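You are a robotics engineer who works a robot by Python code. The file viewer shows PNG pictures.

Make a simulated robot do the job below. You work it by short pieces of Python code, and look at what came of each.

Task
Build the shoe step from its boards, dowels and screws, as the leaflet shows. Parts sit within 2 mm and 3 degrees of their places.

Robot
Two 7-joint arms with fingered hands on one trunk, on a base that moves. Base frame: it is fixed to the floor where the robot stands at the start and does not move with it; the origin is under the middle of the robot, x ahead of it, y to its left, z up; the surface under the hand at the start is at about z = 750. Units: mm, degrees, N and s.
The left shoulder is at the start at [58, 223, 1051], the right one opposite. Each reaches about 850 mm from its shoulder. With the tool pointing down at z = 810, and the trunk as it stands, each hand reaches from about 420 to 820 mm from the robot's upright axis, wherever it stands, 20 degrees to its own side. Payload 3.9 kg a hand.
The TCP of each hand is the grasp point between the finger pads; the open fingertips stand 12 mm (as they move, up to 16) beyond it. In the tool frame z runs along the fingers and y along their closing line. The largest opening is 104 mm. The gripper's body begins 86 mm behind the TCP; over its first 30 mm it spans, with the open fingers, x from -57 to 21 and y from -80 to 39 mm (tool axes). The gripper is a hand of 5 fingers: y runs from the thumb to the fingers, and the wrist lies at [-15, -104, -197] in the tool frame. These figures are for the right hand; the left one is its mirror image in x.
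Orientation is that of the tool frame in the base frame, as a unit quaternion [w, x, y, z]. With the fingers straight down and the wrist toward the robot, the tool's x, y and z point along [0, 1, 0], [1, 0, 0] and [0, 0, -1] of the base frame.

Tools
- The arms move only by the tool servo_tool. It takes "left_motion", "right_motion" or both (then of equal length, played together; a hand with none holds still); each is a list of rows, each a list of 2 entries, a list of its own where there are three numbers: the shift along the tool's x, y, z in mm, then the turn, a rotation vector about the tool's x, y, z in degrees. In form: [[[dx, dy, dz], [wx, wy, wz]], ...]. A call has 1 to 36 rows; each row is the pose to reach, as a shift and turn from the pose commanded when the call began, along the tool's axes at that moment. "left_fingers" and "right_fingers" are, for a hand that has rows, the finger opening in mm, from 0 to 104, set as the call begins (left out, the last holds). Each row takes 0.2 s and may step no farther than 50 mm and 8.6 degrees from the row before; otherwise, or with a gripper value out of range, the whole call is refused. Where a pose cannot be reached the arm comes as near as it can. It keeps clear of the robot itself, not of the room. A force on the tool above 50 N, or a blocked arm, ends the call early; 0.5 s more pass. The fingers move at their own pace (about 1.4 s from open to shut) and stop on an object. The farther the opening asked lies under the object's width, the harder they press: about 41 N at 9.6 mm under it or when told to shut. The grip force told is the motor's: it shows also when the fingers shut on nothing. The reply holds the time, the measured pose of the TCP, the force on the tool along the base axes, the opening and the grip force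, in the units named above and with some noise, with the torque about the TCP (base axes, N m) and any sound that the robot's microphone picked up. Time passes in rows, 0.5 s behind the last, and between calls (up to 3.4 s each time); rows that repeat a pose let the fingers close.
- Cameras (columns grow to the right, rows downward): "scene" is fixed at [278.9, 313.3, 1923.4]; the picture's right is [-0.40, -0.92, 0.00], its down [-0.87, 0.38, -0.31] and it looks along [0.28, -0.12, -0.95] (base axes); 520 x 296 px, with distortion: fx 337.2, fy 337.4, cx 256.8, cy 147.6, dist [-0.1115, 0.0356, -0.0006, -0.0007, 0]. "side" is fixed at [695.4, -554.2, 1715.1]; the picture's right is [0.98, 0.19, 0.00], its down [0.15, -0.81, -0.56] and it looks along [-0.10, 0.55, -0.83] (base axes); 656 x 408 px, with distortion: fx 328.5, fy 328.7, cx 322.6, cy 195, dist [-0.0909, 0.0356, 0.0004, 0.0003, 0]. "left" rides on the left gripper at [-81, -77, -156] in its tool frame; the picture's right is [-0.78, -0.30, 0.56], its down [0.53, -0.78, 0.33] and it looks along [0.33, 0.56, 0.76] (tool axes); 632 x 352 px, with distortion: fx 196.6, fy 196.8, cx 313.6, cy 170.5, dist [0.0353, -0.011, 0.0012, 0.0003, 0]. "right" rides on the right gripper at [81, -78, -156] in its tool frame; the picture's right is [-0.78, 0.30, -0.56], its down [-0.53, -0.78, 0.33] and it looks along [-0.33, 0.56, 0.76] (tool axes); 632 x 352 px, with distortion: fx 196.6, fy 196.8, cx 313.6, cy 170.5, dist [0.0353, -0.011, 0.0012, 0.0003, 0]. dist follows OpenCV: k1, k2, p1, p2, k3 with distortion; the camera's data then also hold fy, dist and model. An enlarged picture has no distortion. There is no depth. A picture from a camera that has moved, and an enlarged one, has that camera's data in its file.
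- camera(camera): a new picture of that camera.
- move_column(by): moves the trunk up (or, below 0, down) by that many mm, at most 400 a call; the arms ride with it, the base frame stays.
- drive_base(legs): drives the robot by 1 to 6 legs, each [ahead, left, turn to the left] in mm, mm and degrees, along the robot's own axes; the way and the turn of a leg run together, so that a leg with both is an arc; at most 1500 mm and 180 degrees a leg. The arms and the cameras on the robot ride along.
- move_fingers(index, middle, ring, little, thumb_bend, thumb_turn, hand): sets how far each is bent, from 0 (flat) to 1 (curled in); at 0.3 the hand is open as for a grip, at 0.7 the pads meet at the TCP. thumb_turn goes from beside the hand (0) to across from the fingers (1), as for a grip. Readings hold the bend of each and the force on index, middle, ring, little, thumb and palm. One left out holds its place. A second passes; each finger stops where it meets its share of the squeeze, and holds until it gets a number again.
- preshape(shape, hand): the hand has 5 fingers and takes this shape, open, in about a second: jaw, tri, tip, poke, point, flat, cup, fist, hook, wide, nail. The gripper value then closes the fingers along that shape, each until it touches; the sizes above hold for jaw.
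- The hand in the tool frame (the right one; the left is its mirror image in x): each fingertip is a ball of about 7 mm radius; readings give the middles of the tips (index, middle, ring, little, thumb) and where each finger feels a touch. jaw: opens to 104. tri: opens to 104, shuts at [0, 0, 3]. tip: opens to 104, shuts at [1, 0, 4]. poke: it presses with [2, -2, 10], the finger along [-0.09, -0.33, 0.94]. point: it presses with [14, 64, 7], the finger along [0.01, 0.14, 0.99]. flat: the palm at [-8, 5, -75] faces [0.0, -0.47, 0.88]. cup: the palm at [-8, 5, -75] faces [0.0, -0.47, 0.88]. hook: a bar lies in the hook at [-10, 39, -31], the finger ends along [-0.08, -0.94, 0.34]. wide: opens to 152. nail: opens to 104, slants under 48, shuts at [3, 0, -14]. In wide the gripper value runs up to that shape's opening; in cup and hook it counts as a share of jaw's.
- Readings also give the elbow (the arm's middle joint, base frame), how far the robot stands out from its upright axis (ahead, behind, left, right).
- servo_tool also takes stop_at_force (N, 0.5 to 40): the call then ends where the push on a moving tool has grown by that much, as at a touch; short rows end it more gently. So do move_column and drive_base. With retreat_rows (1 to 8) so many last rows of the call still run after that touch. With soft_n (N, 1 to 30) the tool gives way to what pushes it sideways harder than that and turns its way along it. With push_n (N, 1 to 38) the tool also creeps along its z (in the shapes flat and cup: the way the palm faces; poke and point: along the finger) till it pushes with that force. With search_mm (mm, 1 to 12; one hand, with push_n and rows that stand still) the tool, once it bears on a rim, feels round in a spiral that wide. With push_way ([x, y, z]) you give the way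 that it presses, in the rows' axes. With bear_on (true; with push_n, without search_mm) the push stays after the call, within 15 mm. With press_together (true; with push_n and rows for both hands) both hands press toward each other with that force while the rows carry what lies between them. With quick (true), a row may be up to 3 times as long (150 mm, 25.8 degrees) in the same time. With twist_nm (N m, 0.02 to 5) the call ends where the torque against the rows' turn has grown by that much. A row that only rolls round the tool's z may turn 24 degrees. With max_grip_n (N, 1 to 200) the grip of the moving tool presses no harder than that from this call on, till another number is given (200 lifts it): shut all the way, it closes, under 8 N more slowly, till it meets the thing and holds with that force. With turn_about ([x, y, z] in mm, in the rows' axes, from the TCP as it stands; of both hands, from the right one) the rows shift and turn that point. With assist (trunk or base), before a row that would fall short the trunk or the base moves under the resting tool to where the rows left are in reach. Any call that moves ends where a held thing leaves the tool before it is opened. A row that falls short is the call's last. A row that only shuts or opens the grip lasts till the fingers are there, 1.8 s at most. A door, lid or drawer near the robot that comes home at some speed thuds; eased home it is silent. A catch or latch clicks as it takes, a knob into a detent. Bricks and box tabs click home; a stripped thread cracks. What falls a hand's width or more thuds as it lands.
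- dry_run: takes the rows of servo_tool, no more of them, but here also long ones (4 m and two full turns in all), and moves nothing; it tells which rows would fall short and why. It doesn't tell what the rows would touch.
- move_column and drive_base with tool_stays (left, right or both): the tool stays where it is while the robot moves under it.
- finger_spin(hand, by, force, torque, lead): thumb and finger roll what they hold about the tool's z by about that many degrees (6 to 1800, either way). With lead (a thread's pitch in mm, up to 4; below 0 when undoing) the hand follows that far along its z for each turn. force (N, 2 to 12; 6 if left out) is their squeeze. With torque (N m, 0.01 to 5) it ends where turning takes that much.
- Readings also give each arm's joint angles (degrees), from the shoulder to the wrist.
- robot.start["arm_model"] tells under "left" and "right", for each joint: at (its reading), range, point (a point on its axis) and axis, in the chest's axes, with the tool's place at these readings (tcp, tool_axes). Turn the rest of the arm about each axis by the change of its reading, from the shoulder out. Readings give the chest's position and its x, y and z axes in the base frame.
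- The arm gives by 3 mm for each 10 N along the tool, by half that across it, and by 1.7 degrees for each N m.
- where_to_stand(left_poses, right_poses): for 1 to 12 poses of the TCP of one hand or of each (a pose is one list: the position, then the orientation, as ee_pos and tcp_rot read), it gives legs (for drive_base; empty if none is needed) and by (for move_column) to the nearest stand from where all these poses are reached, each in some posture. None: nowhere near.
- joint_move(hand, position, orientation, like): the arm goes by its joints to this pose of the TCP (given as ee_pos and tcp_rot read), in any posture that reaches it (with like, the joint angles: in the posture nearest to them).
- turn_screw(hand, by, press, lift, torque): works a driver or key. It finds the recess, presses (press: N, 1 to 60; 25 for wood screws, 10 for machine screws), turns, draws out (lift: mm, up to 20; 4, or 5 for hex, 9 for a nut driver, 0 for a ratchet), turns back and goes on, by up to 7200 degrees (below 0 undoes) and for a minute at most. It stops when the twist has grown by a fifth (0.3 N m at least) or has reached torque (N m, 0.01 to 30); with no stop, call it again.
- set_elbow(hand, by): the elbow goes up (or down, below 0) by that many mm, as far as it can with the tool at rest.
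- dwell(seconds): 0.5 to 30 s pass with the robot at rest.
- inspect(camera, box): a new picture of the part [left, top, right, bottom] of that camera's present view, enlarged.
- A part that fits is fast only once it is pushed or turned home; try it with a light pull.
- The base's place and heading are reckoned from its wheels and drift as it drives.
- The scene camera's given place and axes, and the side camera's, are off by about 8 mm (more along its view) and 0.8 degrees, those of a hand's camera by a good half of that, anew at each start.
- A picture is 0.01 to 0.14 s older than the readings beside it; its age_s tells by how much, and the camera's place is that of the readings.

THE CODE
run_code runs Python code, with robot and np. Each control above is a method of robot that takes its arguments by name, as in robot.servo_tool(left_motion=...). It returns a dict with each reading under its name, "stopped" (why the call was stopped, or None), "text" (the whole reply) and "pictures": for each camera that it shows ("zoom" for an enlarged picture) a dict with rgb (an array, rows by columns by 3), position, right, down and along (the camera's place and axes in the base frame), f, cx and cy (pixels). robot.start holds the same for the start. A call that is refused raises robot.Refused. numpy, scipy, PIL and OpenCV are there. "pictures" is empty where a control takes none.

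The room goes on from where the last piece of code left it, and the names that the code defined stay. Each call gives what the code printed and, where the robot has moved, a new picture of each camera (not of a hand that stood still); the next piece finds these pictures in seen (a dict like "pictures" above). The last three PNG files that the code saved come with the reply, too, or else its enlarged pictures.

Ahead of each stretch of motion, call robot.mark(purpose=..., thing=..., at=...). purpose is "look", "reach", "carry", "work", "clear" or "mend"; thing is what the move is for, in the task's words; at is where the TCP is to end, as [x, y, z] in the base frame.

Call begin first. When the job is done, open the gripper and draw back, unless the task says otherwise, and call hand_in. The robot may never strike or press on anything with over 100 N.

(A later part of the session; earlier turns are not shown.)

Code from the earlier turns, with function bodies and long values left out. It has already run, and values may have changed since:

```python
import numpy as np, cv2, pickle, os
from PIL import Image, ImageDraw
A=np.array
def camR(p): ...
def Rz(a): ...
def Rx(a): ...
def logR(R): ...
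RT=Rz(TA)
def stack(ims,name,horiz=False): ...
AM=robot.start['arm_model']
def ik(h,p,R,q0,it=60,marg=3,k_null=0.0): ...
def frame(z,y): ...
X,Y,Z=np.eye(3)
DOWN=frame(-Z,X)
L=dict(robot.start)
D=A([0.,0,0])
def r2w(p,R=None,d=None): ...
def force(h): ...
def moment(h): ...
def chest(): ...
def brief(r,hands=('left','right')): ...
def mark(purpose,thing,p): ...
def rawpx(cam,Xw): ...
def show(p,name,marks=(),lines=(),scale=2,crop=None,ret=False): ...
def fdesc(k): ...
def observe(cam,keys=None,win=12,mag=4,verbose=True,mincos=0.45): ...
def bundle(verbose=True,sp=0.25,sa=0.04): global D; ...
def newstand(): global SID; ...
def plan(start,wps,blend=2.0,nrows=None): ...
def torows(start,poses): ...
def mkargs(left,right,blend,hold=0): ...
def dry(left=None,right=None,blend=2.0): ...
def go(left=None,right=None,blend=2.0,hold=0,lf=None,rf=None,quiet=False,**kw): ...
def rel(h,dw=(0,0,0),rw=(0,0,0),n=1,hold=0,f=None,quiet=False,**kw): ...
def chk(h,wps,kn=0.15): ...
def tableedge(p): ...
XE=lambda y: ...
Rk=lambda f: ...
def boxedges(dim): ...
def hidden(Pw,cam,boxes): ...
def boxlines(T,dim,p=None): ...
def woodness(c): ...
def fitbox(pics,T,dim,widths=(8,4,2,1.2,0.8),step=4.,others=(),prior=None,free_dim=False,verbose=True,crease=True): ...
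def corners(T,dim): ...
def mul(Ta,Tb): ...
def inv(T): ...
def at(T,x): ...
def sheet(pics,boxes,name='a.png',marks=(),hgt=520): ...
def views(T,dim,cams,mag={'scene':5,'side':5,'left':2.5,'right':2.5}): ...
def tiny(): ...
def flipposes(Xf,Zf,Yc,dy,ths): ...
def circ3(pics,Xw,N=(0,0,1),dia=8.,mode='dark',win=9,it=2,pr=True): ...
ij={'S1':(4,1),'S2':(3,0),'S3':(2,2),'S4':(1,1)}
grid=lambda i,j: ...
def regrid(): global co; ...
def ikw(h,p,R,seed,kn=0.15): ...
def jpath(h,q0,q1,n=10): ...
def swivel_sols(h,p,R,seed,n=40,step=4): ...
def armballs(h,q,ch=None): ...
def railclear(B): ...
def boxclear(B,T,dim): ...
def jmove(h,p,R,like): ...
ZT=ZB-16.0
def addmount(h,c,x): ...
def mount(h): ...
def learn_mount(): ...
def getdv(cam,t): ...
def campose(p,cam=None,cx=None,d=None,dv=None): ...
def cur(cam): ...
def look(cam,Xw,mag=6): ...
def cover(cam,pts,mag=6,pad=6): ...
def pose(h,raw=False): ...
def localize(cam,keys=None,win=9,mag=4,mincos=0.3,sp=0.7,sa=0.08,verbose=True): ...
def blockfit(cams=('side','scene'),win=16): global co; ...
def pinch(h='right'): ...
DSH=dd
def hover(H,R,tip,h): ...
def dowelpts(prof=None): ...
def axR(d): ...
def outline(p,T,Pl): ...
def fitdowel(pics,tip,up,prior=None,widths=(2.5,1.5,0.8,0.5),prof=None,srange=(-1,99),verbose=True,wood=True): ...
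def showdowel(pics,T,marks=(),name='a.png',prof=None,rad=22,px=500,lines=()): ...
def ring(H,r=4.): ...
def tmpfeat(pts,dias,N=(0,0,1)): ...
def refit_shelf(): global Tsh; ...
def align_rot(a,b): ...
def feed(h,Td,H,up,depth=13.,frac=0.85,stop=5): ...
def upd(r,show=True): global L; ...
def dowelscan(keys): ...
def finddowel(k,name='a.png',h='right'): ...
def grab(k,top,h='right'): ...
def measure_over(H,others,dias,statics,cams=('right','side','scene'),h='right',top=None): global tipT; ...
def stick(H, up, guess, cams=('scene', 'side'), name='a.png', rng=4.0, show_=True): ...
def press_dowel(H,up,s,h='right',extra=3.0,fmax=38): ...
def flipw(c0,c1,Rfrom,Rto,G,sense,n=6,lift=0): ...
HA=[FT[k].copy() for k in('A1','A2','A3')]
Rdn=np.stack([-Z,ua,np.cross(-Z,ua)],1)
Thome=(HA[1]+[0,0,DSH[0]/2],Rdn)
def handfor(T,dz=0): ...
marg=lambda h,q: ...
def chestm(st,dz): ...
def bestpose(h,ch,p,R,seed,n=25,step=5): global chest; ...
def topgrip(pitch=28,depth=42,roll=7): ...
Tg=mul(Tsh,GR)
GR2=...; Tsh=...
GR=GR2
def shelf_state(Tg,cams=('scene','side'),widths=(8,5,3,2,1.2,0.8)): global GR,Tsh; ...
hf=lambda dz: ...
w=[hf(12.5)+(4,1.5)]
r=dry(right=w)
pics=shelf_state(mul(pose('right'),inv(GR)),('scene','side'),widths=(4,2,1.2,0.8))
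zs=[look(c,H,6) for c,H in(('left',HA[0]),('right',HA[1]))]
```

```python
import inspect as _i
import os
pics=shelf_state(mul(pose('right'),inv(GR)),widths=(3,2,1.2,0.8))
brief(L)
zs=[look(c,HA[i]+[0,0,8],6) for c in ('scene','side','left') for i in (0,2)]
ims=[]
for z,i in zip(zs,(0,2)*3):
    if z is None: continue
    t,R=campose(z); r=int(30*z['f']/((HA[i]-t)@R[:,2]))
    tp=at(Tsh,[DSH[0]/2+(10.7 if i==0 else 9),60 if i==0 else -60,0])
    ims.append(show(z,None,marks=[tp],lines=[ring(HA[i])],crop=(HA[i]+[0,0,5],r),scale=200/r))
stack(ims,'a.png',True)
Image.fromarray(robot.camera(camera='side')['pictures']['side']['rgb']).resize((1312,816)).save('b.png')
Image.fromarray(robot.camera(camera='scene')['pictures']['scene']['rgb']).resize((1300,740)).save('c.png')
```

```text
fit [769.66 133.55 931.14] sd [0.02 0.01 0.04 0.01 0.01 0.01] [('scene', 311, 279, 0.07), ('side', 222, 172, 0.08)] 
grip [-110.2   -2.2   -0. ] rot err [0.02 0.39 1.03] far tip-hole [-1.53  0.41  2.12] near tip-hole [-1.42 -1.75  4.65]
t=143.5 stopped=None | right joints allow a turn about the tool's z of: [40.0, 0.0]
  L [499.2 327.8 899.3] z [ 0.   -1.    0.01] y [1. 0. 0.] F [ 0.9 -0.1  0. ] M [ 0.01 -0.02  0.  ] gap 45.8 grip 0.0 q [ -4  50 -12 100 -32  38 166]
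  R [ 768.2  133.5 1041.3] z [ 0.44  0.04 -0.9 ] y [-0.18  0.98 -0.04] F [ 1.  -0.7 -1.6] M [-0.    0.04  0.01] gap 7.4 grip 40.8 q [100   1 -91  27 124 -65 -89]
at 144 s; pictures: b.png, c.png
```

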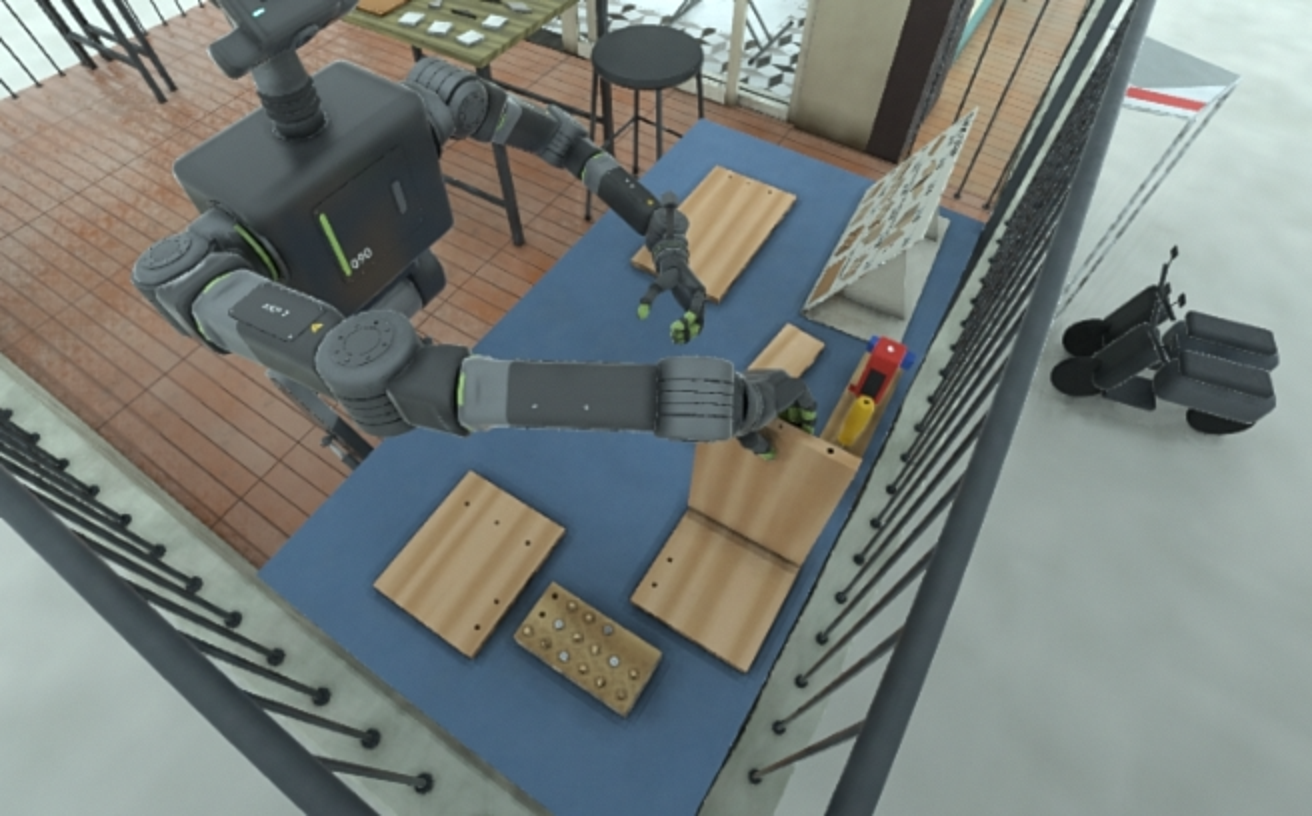

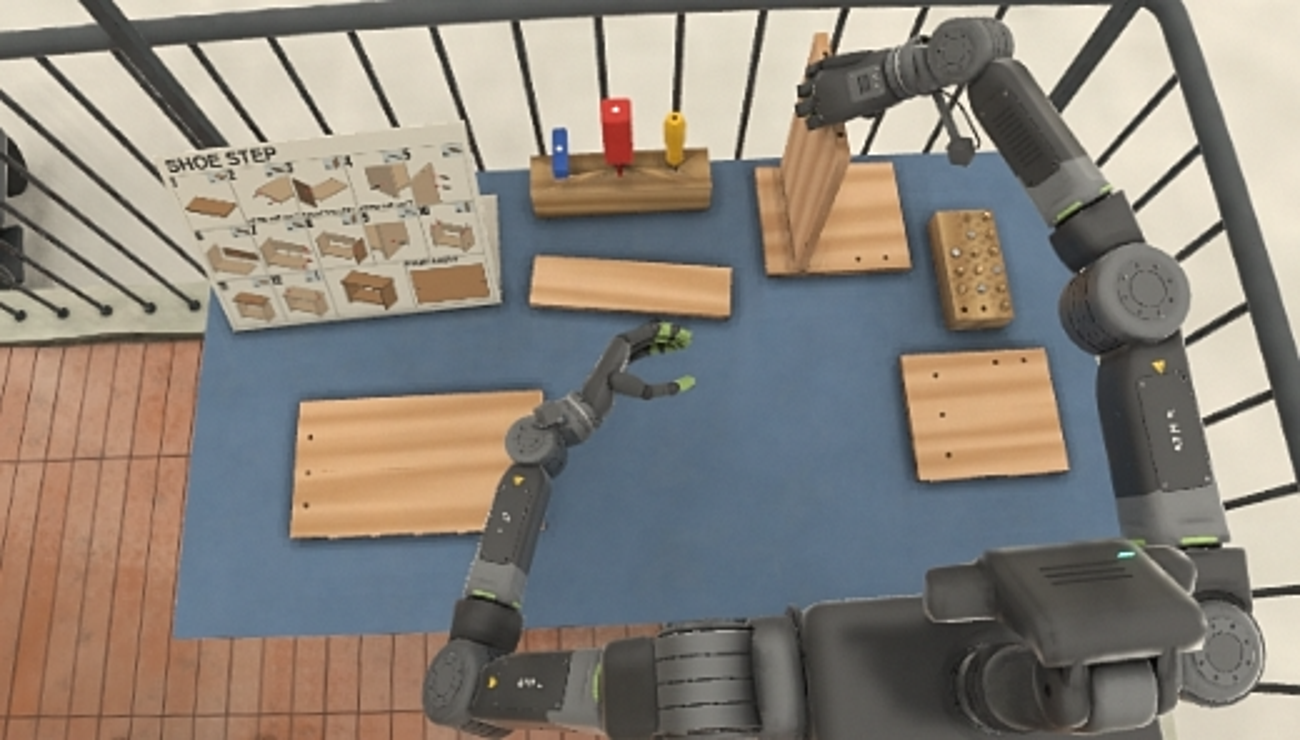

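View /workdir/runs/start0/a.png

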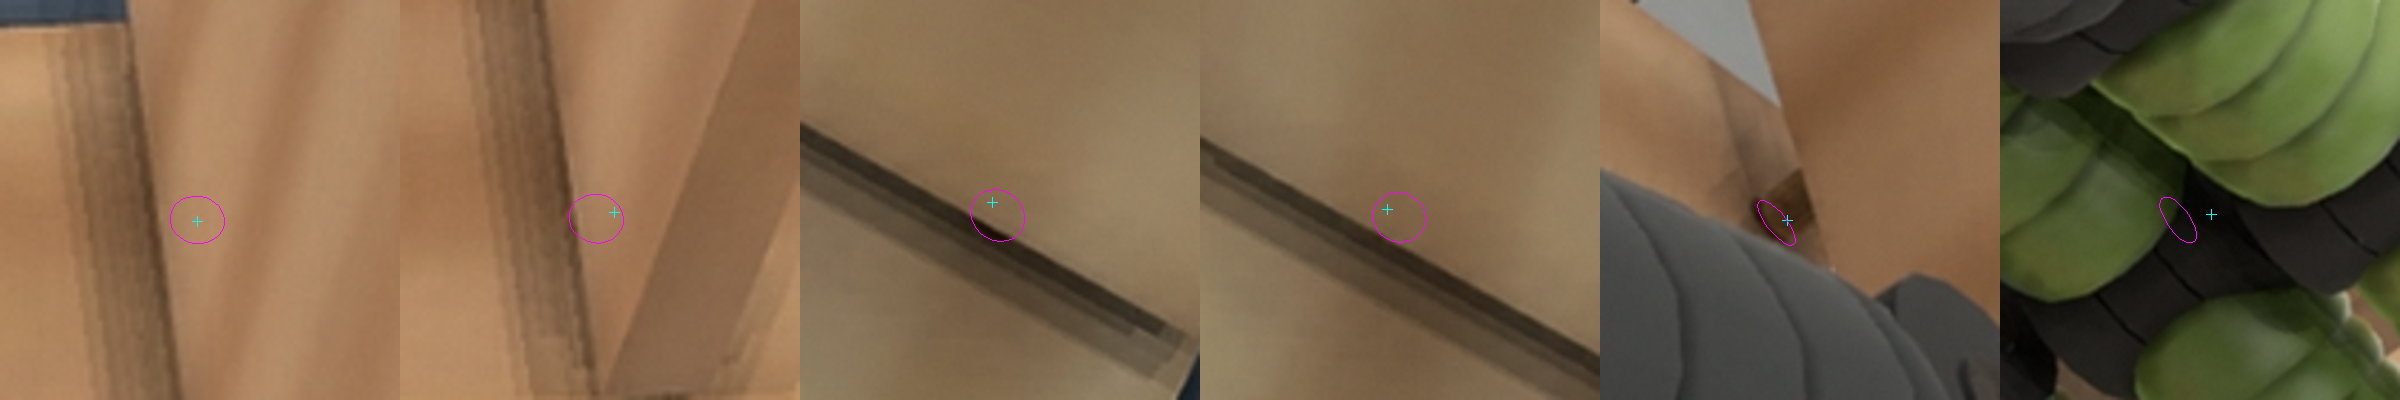

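```python
mark('carry','shelf',hf(0)[0])
p,R=hf(12.0); print(p-pose('right')[0], logR(R@pose('right')[1].T))
go(right=[(p,R,3,1.0)],blend=1,hold=2)
pics=shelf_state(mul(pose('right'),inv(GR)),widths=(3,2,1.2,0.8)); tiny()
```

```text
[-0.37  0.79 -1.24] [-0.02 -0.39 -1.03]
t=144.7 stopped=None | right joints allow a turn about the tool's z of: [40.0, 0.0]
  R [ 767.5  134.7 1040.7] z [ 0.45  0.03 -0.89] y [-0.16  0.99 -0.05] F [-0.8 -0.3 -0.6] M [-0.    0.04  0.01] gap 7.4 grip 41.4 q [102   3 -98  31 130 -62 -87]
fit [769.22 134.24 929.97] sd [0.02 0.01 0.03 0.01 0.01 0.01] [('scene', 306, 277, 0.1), ('side', 226, 167, 0.07)] 
grip [-110.7   -2.2   -0.5] rot err [0.02 0.25 0.21] far tip-hole [-1.58  0.26  1.09] near tip-hole [-1.48 -0.19  3.33]
at 145 s; pictures: scene, side
```

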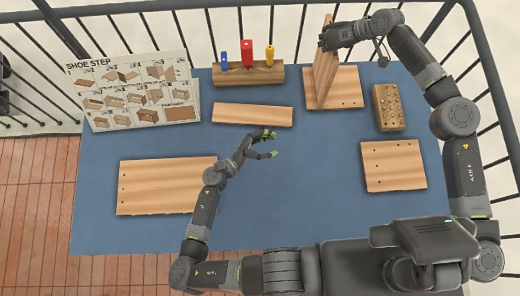

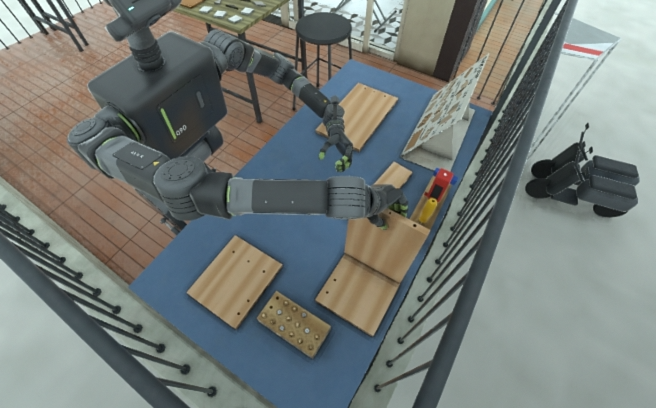

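```python
p,R=pose('right')
rows=[[[float(v) for v in R.T@A(d)],[0,0,0]] for d in ([1.5,0,-0.3],[1.5,0,-1.0],[1.5,0,-3],[1.5,0,-5],[1.5,0,-7],[1.5,0,-9],[1.5,0,-11])]
upd(robot.servo_tool(right_motion=rows,stop_at_force=8))
pics=shelf_state(mul(pose('right'),inv(GR)),widths=(3,2,1.2,0.8)); tiny()
```

```text
t=146.5 stopped=None | right joints allow a turn about the tool's z of: [40.0, 0.0]
  L [496.5 327.9 899.9] z [ 0.01 -1.    0.01] y [1.   0.01 0.  ] F [-0.3  0.2  1. ] M [ 0.01 -0.02  0.  ] gap 45.8 grip 0.1 q [ -4  50 -12 101 -32  38 166]
  R [ 768.1  134.6 1034.5] z [ 0.46  0.03 -0.89] y [-0.16  0.99 -0.04] F [-1.7 -0.   2.9] M [-0.01 -0.04 -0.03] gap 7.5 grip 40.3 q [102   2 -98  31 129 -61 -88]
fit [770.52 134.62 924.55] sd [0.02 0.01 0.04 0.01 0.01 0.01] [('scene', 306, 263, 0.11), ('side', 226, 173, 0.04)] 
grip [-109.9   -2.7    0.3] rot err [-0.15  0.1  -0.03] far tip-hole [ 0.14 -0.11 -4.18] near tip-hole [ 0.23 -0.04 -2.25]
at 146 s; pictures: scene, right, side
```

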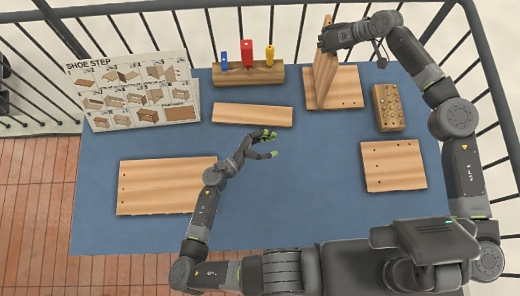

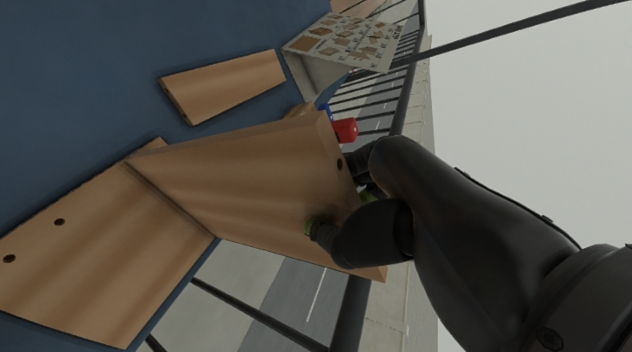

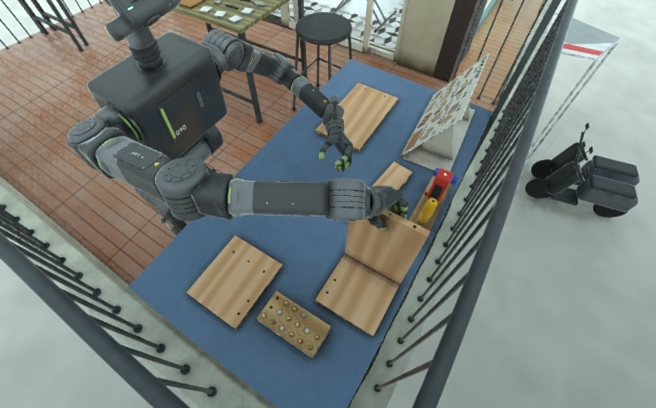

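```python
mark('work','shelf',hf(0)[0])
p,R=pose('right'); way=[float(v) for v in R.T@(-Z)]
rel('right',n=1,hold=11,push_n=38,push_way=way)
pics=shelf_state(mul(pose('right'),inv(GR)),widths=(8,5,3,2,1.2,0.8)); print('gap',Tsh[0][2]-Thome[0][2]); tiny()
```

```text
t=149.3 stopped=None | right joints allow a turn about the tool's z of: [30.0, 0.0]
  R [ 766.6  135.8 1013.8] z [ 0.47  0.04 -0.88] y [-0.16  0.99 -0.04] F [-2.7 -2.1 30.1] M [-0.   -0.05  0.06] gap 8.5 grip 40.9 q [ 99   4 -97  34 127 -58 -88]
fit [769.98 134.82 918.43] sd [0.02 0.01 0.04 0.01 0.01 0.01] [('scene', 311, 224, 0.12), ('side', 217, 166, 0.05)] 
grip [-95.4  -3.3  -0.8] rot err [-0.14 -0.06 -0.04] far tip-hole [  0.06   0.12 -10.12] near tip-hole [ 0.15  0.21 -8.54]
gap 0.5183479234073047
at 149 s; pictures: scene, right, side
```

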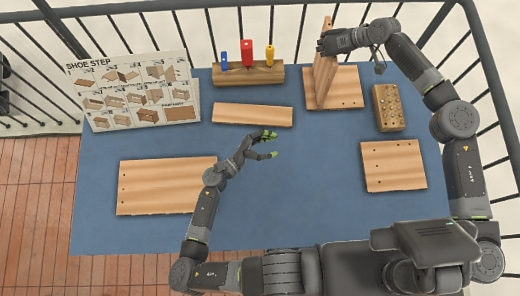

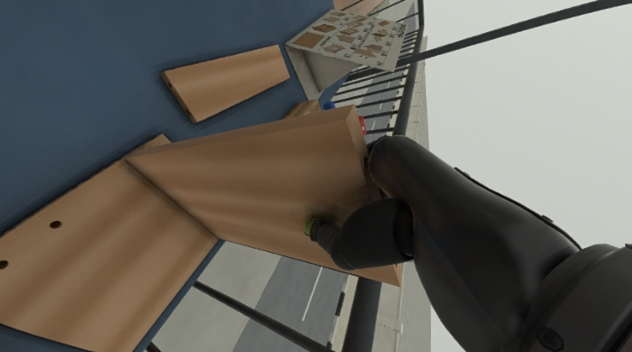

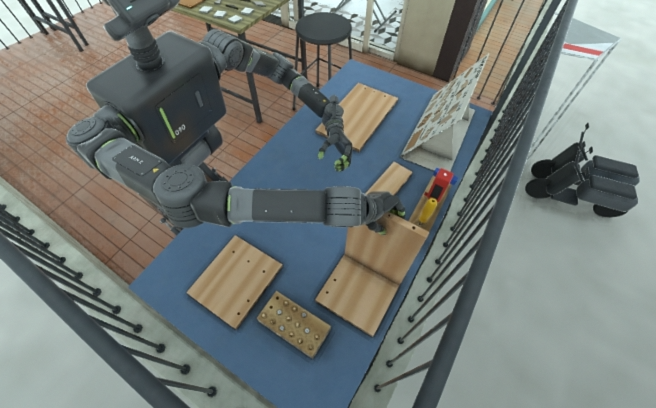

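```python
print(L['right_finger forces'],L['right_touch'],L['right_fingertips'])
ims=[]
P1=at(Thome,[DSH[0]/2,93.8,0]); P2=at(Thome,[DSH[0]/2,-93.8,0])
for c,P in (('left',P1),('left',P2),('right',P1),('right',P2),('side',P1),('side',P2),('scene',P1),('scene',P2)):
    z=look(c,P,6)
    if z is None: continue
    t,R=campose(z); r=int(25*z['f']/((P-t)@R[:,2]))
    ims.append(show(z,None,crop=(P,r),scale=200/r))
stack(ims[:4],'a.png',True); stack(ims[4:],'b.png',True)
```

```text
[22.8, 14.2, 5.6, 0.0, 44.4, 0.1] [[6.0, 9.6, 3.4], [-10.2, 8.1, 3.5], [-26.1, 4.8, 0.3], None, [0.9, -7.5, 1.9]] [[5.5, 14.1, 4.5], [-11.2, 11.9, 3.5], [-27.4, 10.4, 0.2], [-43.4, 8.4, -12.4], [0.8, -10.3, 1.8]]
at 149 s; pictures: a.png, b.png
```

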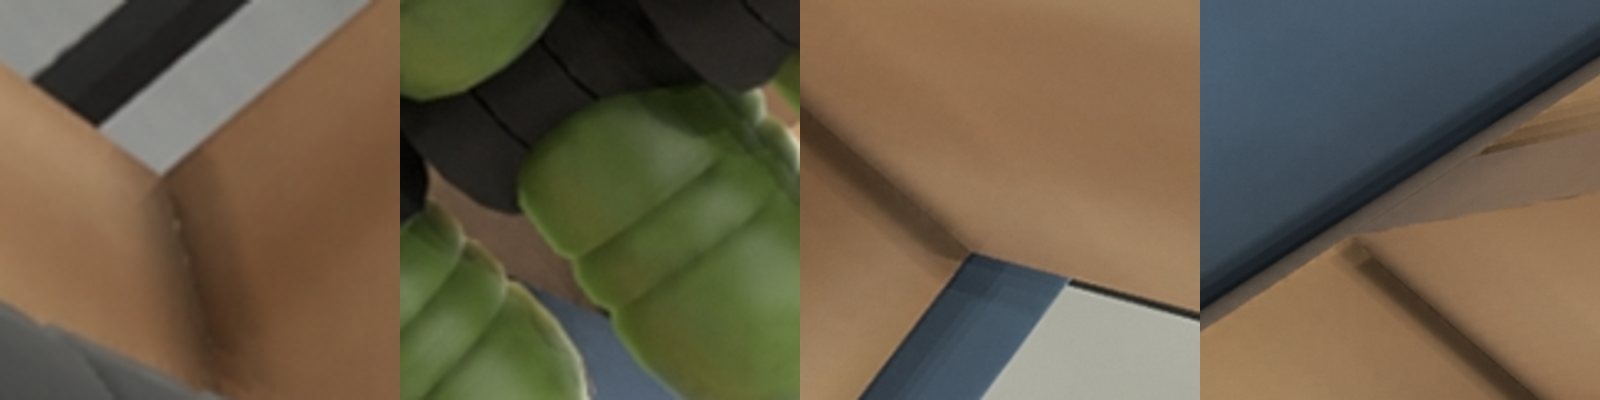

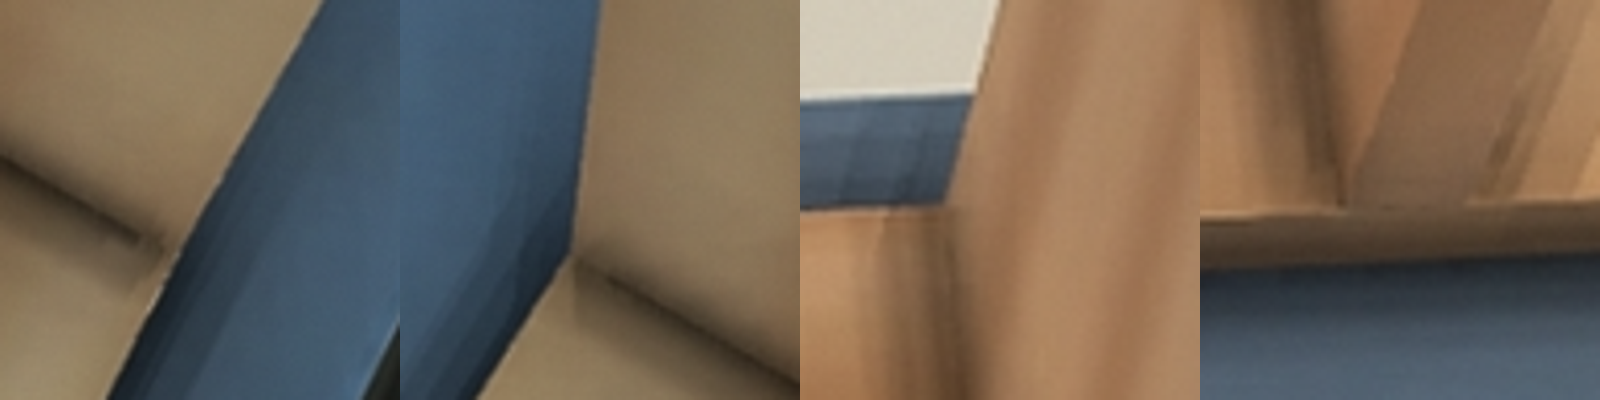

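```python
p,R=pose('right'); way=[float(v) for v in R.T@(-Z)]
rel('right',n=1,hold=9,push_n=38,push_way=way)
print(L['right_finger forces'],L['right_touch'])
pics=shelf_state(mul(pose('right'),inv(GR)),widths=(8,5,3,2,1.2,0.8)); print('gap',Tsh[0][2]-Thome[0][2]); tiny()
```

```text
t=151.5 stopped=None | right joints allow a turn about the tool's z of: [30.0, -10.0]
  R [ 766.1  135.4 1007.2] z [ 0.47  0.04 -0.88] y [-0.15  0.99 -0.04] F [ 0.6 -1.3 37.7] M [-0.07  0.25 -0.1 ] gap 8.4 grip 41.2 q [ 98   4 -96  34 127 -58 -88]
[22.4, 13.1, 5.0, 0.0, 44.8, 8.9] [[6.0, 10.0, 2.8], [-9.7, 7.4, 2.7], [-25.7, 5.6, 0.1], None, [0.2, -6.8, 2.4]]
fit [769.89 134.69 918.36] sd [0.02 0.01 0.04 0.01 0.01 0.01] [('scene', 311, 225, 0.12), ('side', 213, 170, 0.07)] 
grip [-88.9  -3.7  -0.6] rot err [-0.08 -0.11 -0.04] far tip-hole [  0.11   0.16 -10.14] near tip-hole [ 0.2   0.25 -8.66]
gap 0.4524266714731766
at 152 s; pictures: scene, right, side
```

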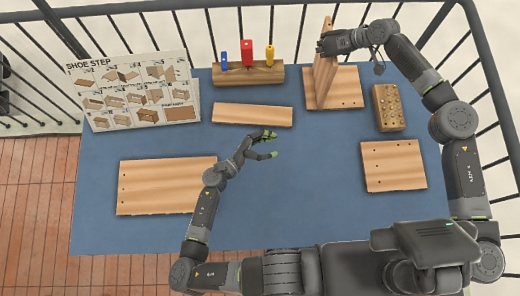

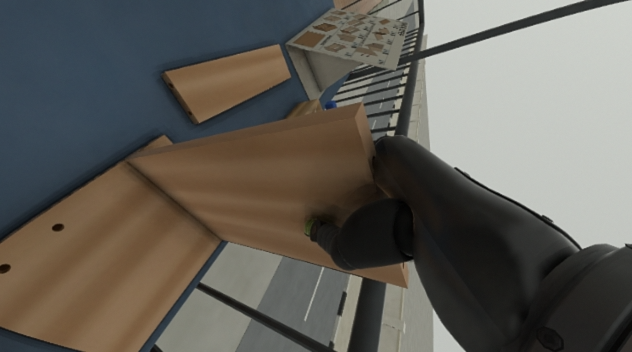

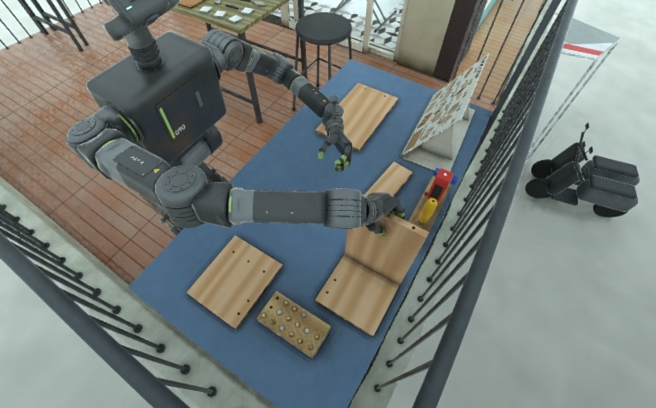

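```python
print(AM['left']['range'],AM['right']['range'])
DSD=A([15.95,187.7,224.]); SA=(A([DSH[0]/2+8,0,64.2]),np.eye(3))
R1=Rz(-90)@Rdn
def tipT_(Xs,Yp,th,yaw=0):
    R=Rz(yaw)@Rx(th)@R1; return A([Xs,Yp,ZT])-R@A([DSH[0]/2+16,93.85,0]),R
p0=pose('right')
w=[mul((Tsh[0]+[0,0,40],Rdn),GR)]
for f in (1/3,2/3,1): w.append(mul((Tsh[0]+[0,0,40]+f*A([-230,15,0]),Rz(-90*f)@Rdn),GR))
for Yp,th in ((56,0),(56,20),(56,40),(150,60),(240,75),(330,90)): w.append(mul(tipT_(540,Yp,th),GR))
for x in w: print(x[0].round(0),x[1][:,2].round(2))
chk('right',w)
```

```text
[[-66.0, 170.0], [-23.0, 147.0], [-147.0, 147.0], [2.0, 144.0], [-164.0, 164.0], [-115.0, 115.0], [-172.0, 172.0]] [[-66.0, 170.0], [-23.0, 147.0], [-147.0, 147.0], [2.0, 144.0], [-164.0, 164.0], [-115.0, 115.0], [-172.0, 172.0]]
[ 766.  135. 1047.] [ 0.46  0.04 -0.89]
[ 690.  142. 1047.] [ 0.42 -0.19 -0.89]
[ 615.  148. 1047.] [ 0.27 -0.38 -0.89]
[ 540.  153. 1047.] [ 0.04 -0.46 -0.89]
[ 541.  154. 1006.] [ 0.04 -0.46 -0.89]
[ 541.   60. 1024.] [ 0.04 -0.13 -0.99]
[ 541.  -34. 1009.] [ 0.04  0.21 -0.98]
[541. -23. 962.] [ 0.04  0.53 -0.84]
[541.  18. 910.] [ 0.04  0.74 -0.68]
[541.  74. 847.] [ 0.04  0.89 -0.46]
   0 err 0.0 marg 26 [ 91.   3. -68.  34.  98. -65. -84.] elbow [ 432. -101. 1147.] wrist [ 703.   26. 1192.]
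   1 err 0.1 marg 24 [ 94.   1. -65.  30.  96. -70. -84.] elbow [ 431.  -91. 1169.] wrist [ 704.   26. 1232.]
   2 err 0.0 marg 29 [ 93.  15. -76.  77.  68. -65. -15.] elbow [ 425. -170. 1160.] wrist [ 582.   78. 1232.]
   3 err 0.0 marg 31 [101.  11. -86.  92.  56. -84.  33.] elbow [ 425. -147. 1200.] wrist [ 489.  147. 1232.]
   4 err 0.0 marg 19 [ 118.   -0. -101.   93.   75.  -96.   72.] elbow [ 403.  -81. 1286.] wrist [ 431.  216. 1232.]
   5 err 0.0 marg 22 [ 116.   -1. -106.   94.   73.  -92.   76.] elbow [ 407.  -75. 1274.] wrist [ 431.  216. 1191.]
   6 err 0.0 marg 26 [ 114.   29. -100.  116.   67.  -81.   79.] elbow [ 382. -242. 1255.] wrist [ 432.   55. 1219.]
   7 err 0.0 marg 20 [ 99.  59. -90. 124.  64. -63.  68.] elbow [ 289. -372. 1173.] wrist [ 432. -105. 1190.]
   8 err 0.0 marg 19 [ 79.  66. -82. 123.  59. -40.  71.] elbow [ 249. -394. 1119.] wrist [ 432. -152. 1109.]
   9 err 0.0 marg 22 [ 59.  62. -76. 119.  43. -23.  83.] elbow [ 248. -382. 1062.] wrist [ 432. -145. 1018.]
   10 err 0.0 marg 29 [ 37.  49. -64. 107.  29.  -8.  88.] elbow [ 238. -337.  967.] wrist [ 431. -111.  909.]
at 152 s; pictures: none, as the robot has not moved
```

```python
import time
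ch=chest(); qL=A(L['left_joint angles'],float)
seeds=[qL,A([30,50,-60,100,20,-20,80.]),A([60,60,-80,90,60,-50,60.]),A([40,30,-30,90,0,-40,0.])]
print(qL, ch[0])
def bestL(p,R,h='left',seeds=seeds,ch=ch):
    best=(-1,None)
    for s in seeds:
        q,ep,ea,_=ik(h,ch[1].T@(A(p,float)-ch[0]),ch[1].T@R,s,it=40,k_null=0.2); q,ep,ea,_=ik(h,ch[1].T@(A(p,float)-ch[0]),ch[1].T@R,q,it=25)
        if ep+ea<1 and marg(h,q)>best[0]: best=(marg(h,q),q)
    return best
t0=time.time()
for al in (0,15,25):
    u=A([np.sin(np.radians(al)),-np.cos(np.radians(al)),0])
    for TR in ([530,130,844],[570,100,844]):
        Ps=A(TR)-256*u; TL=Ps-190*u
        out=[]
        for roll in (0,30,60,90):
            R=frame(u,np.cross(Z,u)*np.cos(np.radians(roll))-Z*np.sin(np.radians(roll)))
            m,q=bestL(TL,R); out.append((roll,round(m),None if q is None else q.round().astype(int).tolist()))
        print(al,TL.round(),out)
print(time.time()-t0)
for k in ('S4','S2','S3','S1'):
    g=grid(*ij[k])
    for yw in (-20,-45):
        for dz in (140,190):
            m,q=bestL(g+[0,0,dz],Rz(yw)@DOWN); print(k,g.round(),yw,dz,round(m),None if q is None else q.round())
for yw in (0,10):
  for z in (915,1000):
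    m,q=bestL([837,400,z],Rz(yw)@DOWN); print('rack',yw,z,round(m),None if q is None else q.round())
```

```text
[ -3.6  50.2 -11.6 100.9 -31.6  37.6 166.1] [  65.02  120.65 1154.9 ]
0 [530. 576. 844.] [(0, 20, [47, 54, -85, 22, 22, 93, 143]), (30, 26, [24, 48, 2, 42, 116, -89, 13]), (60, 26, [36, 58, -29, 41, 124, -89, 38]), (90, 8, [58, 51, -51, 19, 115, -107, 54])]
0 [570. 546. 844.] [(0, 18, [50, 49, -87, 20, 21, 90, 145]), (30, 29, [31, 45, -2, 40, 114, -86, 14]), (60, 27, [42, 52, -29, 38, 118, -88, 41]), (90, -1, None)]
15 [415. 561. 844.] [(0, 43, [2, 82, -59, 75, 42, 72, 115]), (30, 39, [-18, 36, 38, 84, 113, -76, 28]), (60, 32, [-18, 45, 34, 85, 106, -83, 59]), (90, 36, [-22, 71, 10, 78, -50, 79, -105])]
15 [455. 531. 844.] [(0, 51, [12, 79, -62, 78, 40, 64, 116]), (30, 46, [-15, 37, 31, 86, 112, -69, 31]), (60, 44, [-17, 52, 22, 87, 112, -71, 61]), (90, 41, [-5, 73, -8, 79, -49, 74, -101])]
25 [342. 534. 844.] [(0, 36, [7, 89, -83, 93, 62, 79, 91]), (30, 37, [-27, 17, 53, 102, 105, -78, 33]), (60, 32, [-31, 27, 50, 104, 100, -83, 66]), (90, 28, [-38, 44, 42, 99, -71, 86, -89])]
25 [382. 504. 844.] [(0, 45, [11, 87, -81, 97, 63, 70, 89]), (30, 39, [-25, 17, 47, 105, 100, -72, 37]), (60, 36, [-27, 28, 44, 107, 95, -79, 71]), (90, 32, [-34, 48, 34, 102, -71, 78, -84])]
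3.8805792331695557
S4 [ 619. -130.  805.] -20 140 -1 None
S4 [ 619. -130.  805.] -20 190 -1 None
S4 [ 619. -130.  805.] -45 140 4 [ 92. -19. -90.  45.  75. -55.  24.]
S4 [ 619. -130.  805.] -45 190 3 [ 94. -20. -81.  45.  72. -62.  22.]
S2 [ 679. -101.  805.] -20 140 -1 None
S2 [ 679. -101.  805.] -20 190 -1 None
S2 [ 679. -101.  805.] -45 140 -1 None
S2 [ 679. -101.  805.] -45 190 -1 None
S3 [ 649. -161.  805.] -20 140 -1 None
S3 [ 649. -161.  805.] -20 190 -1 None
S3 [ 649. -161.  805.] -45 140 -1 None
S3 [ 649. -161.  805.] -45 190 -1 None
S1 [ 709. -131.  806.] -20 140 -1 None
S1 [ 709. -131.  806.] -20 190 -1 None
S1 [ 709. -131.  806.] -45 140 -1 None
S1 [ 709. -131.  806.] -45 190 -1 None
rack 0 915 -1 None
rack 0 1000 -1 None
rack 10 915 12 [ 83.   8. -24.  14.  19. -56.  10.]
rack 10 1000 10 [ 95.  10. -69.  12.  61. -60.  13.]
at 152 s; pictures: none, as the robot has not moved
```

```python
print([k for k in L.keys()])
for k in L:
    if 'stands' in k or 'trunk' in k: print(k,L[k])
print(robot.start['text'][:1500])
print(sorted(os.listdir('pics'))[:10],len(os.listdir('pics')))
z=robot.inspect(camera='side',box=[60,120,260,300])['pictures']['zoom']['rgb']; Image.fromarray(z).resize((z.shape[1]*2,z.shape[0]*2)).save('a.png')
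Image.fromarray(robot.start['pictures']['side']['rgb']).resize((1312,816)).save('b.png')
Image.fromarray(robot.start['pictures']['scene']['rgb']).resize((1300,740)).save('c.png')
```

```text
['stopped', 'text', 'time_s', 'left_ee_pos', 'left_tcp_rot', 'left_wrist_force', 'left_moment', 'left_finger_gap', 'left_grasp_force', 'left_shape', 'left_bend', 'left_finger forces', 'left_fingertips', 'left_joint angles', 'left_elbow', 'right_ee_pos', 'right_tcp_rot', 'right_wrist_force', 'right_moment', 'right_finger_gap', 'right_grasp_force', 'right_shape', 'right_bend', 'right_finger forces', 'right_fingertips', 'right_joint angles', 'right_elbow', 'trunk travel left (down, up)', 'robot x, y, heading', 'stands out', 'chest position', 'chest axes', 'pictures', 'arm_model', 'left_mean force', 'right_mean force', "left joints allow a turn about the tool's z of", "right joints allow a turn about the tool's z of", 'stopped in row 6 (right hand)', 'right_touch']
trunk travel left (down, up) [-274.0, 118.0]
stands out [725.0, 386.0, 549.0, 295.0]
time_s: 0.0
left_ee_pos: [618.3, 90.0, 1002.0]
left_tcp_rot: [-0.001, 0.708, 0.707, 0.0]
left_wrist_force: [-0.3, 0.1, 0.5]
left_moment: [0.0, 0.0, -0.01]
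left_finger_gap: 103.6
left_grasp_force: 0.2
left_shape: jaw
left_bend: [0.3, 0.3, 0.3, 0.3, 0.3, 0.97]
left_finger forces: [0.0, 0.0, 0.0, 0.0, 0.0, 0.1]
left_fingertips: [[-6.1, 58.3, 3.0], [11.9, 59.1, 4.5], [28.0, 60.5, -0.5], [43.6, 57.0, -18.7], [0.0, -58.7, 2.9]]
left_joint angles: [82.9, 7.4, -31.4, 84.7, 25.3, -112.1, 32.9]
left_elbow: [376.4, 252.8, 972.9]
right_ee_pos: [432.8, -281.2, 977.1]
right_tcp_rot: [0.0, 0.707, 0.707, -0.001]
right_wrist_force: [0.1, -1.0, 0.5]
right_moment: [-0.01, 0.0, 0.01]
right_finger_gap: 103.6
right_grasp_force: 0.0
right_shape: jaw
right_bend: [0.3, 0.3, 0.3, 0.3, 0.3, 0.97]
right_finger forces: [0.0, 0.0, 0.0, 0.0, 0.0, 0.0]
right_fingertips: [[5.3, 58.0, 3.4], [-11.8, 59.9, 4.7], [-27.7, 59.2, 0.1], [-42.6, 56.9, -19.0], [0.6, -59.1, 1.6]]
right_joint angles: [2.2, 126.4, 18.4, 129.5, 91.5, -50.0, 58.9]
right_elbow: [104.9, -484.0, 1245.3]
trunk travel left (down, up): [-175.0, 216.0]
robot x, y, heading: [0.2, -2.1, 0.0]
stands out: [694.0, 424.0, 324.0, 564.0]
chest position: [19.6, -1.2, 1058.8]
chest axes: [[0.9859, 0.0001, -0.1674], [0.0, 1.0, 0.0006], [0.1674, -0.0006, 0.9859]]
['000_left.json', '000_left.png', '000_right.json', '000_right.png', '000_scene.json', '000_scene.png', '000_side.json', '000_side.png', '001_left.json', '001_left.png'] 1760
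at 152 s; pictures: a.png, b.png, c.png
```

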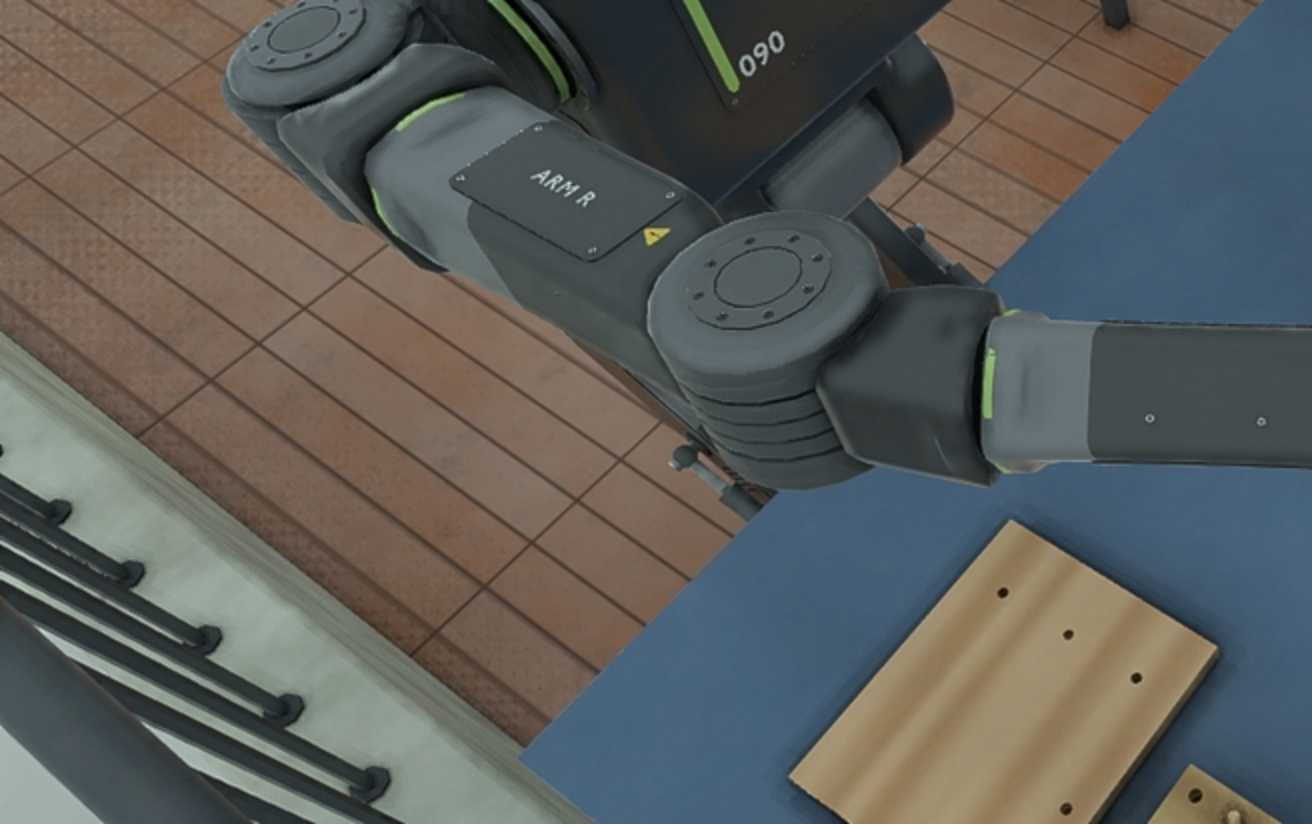

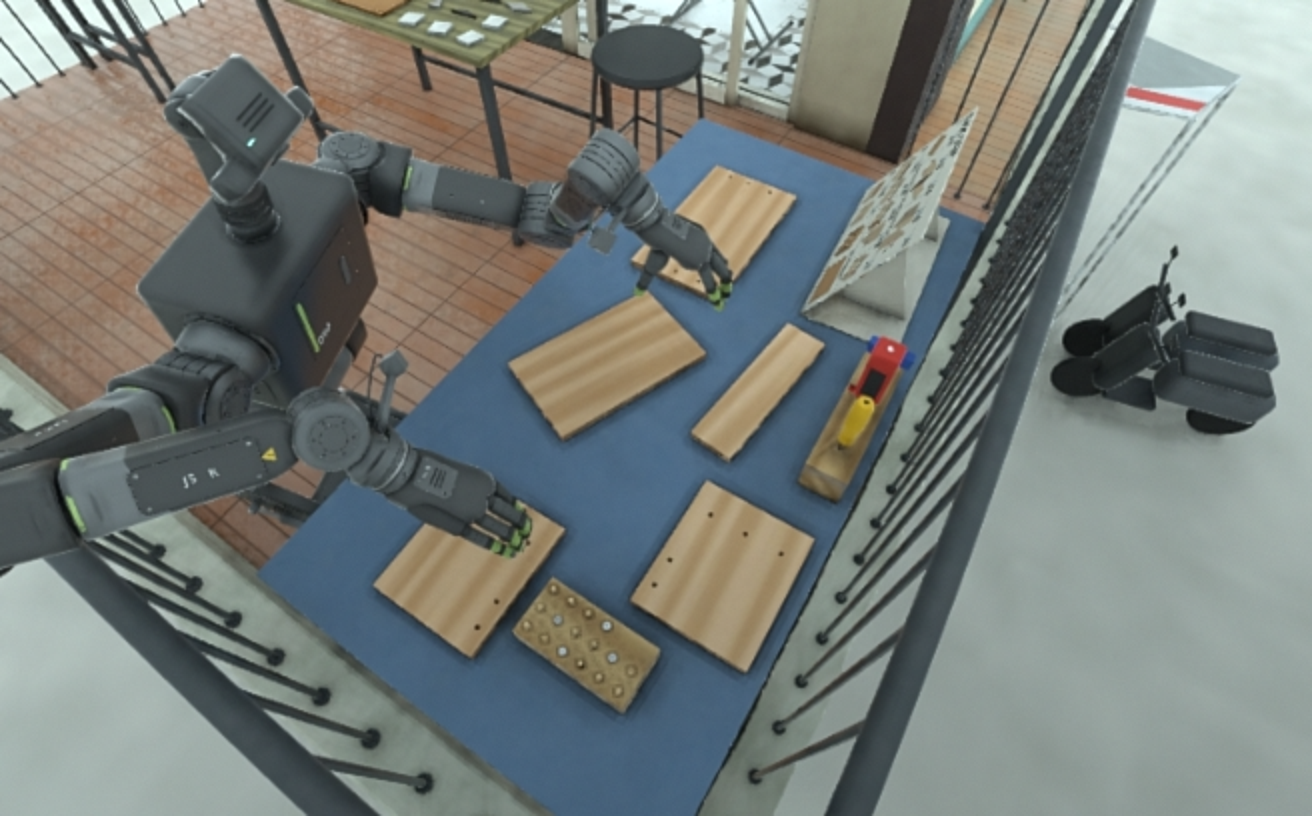

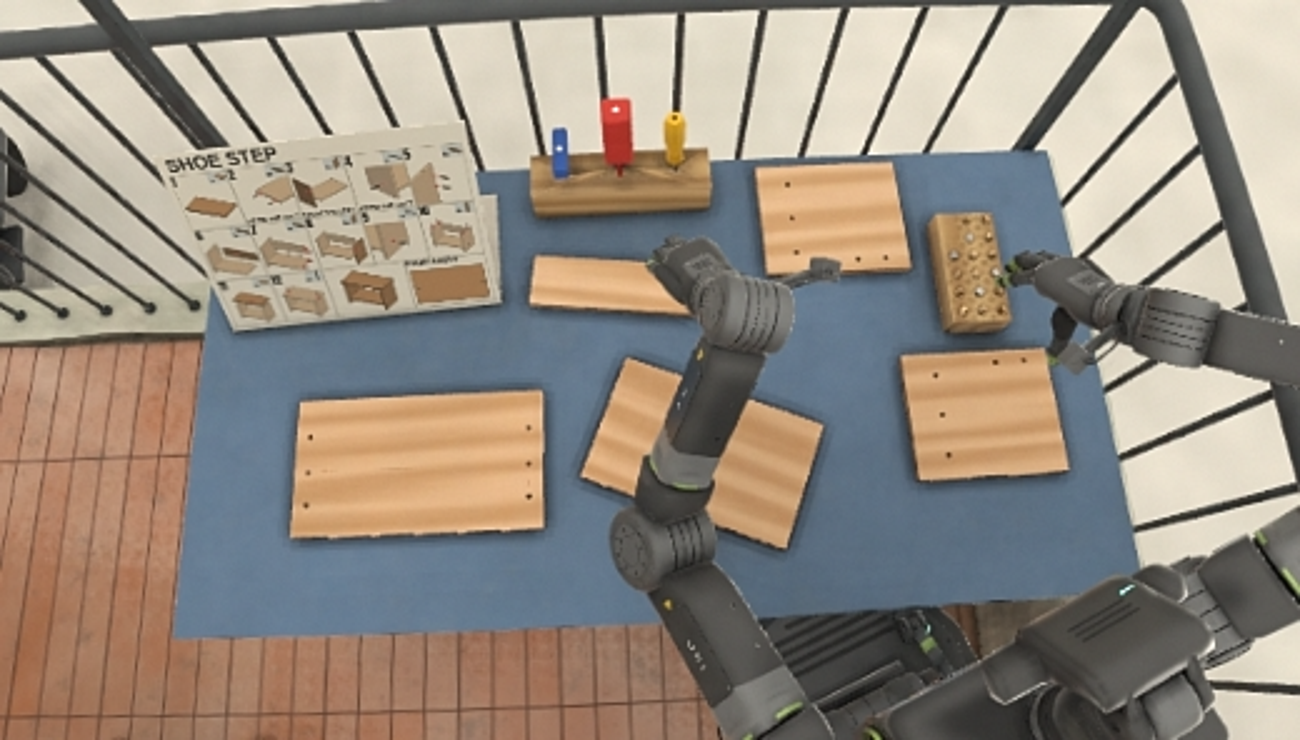

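```python
import json,glob
cand=[]
for f in sorted(glob.glob('pics/*_left.json')+glob.glob('pics/*_right.json')):
    j=json.load(open(f))
    if 'position' not in j: continue
    pos=r2w(j['position']); Rc=Rz(D[2])@RT.T@camR(j)
    q=(A([220,-265,450])-pos)@Rc
    if q[2]>0 and abs(q[0]/q[2])<1.5 and abs(q[1]/q[2])<0.85 and pos[0]<200: cand.append((f,pos.round(),(q[:2]/q[2]).round(2)))
seenp=set(); sel=[]
for c in cand:
    k=tuple(c[1])
    if k not in seenp: seenp.add(k); sel.append(c); print(c)
ims=[Image.open(c[0].replace('.json','.png')).convert('RGB') for c in sel[:8]]
if ims:
    o=Image.new('RGB',(632*2,352*((len(ims)+1)//2)))
    for i,m in enumerate(ims): o.paste(m,(632*(i%2),352*(i//2)))
    o.save('a.png')
```

```text
('pics/164_right.json', array([  98.,  -70., 1132.]), array([-0.29,  0.36]))
('pics/206_right.json', array([  98.,  -70., 1133.]), array([-0.29,  0.36]))
('pics/213_right.json', array([  99.,  -68., 1132.]), array([-0.29,  0.36]))
('pics/219_left.json', array([-26., 499., 892.]), array([-0.34,  0.18]))
('pics/221_right.json', array([  98.,  -68., 1132.]), array([-0.29,  0.36]))
('pics/226_left.json', array([ 46., 474., 837.]), array([-0.39,  0.22]))
('pics/232_left.json', array([ 59., 466., 866.]), array([-0.41,  0.19]))
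('pics/255_left.json', array([131., 445., 935.]), array([-0.51,  0.09]))
('pics/262_right.json', array([  97.,  -69., 1131.]), array([-0.29,  0.36]))
at 152 s; pictures: a.png
```

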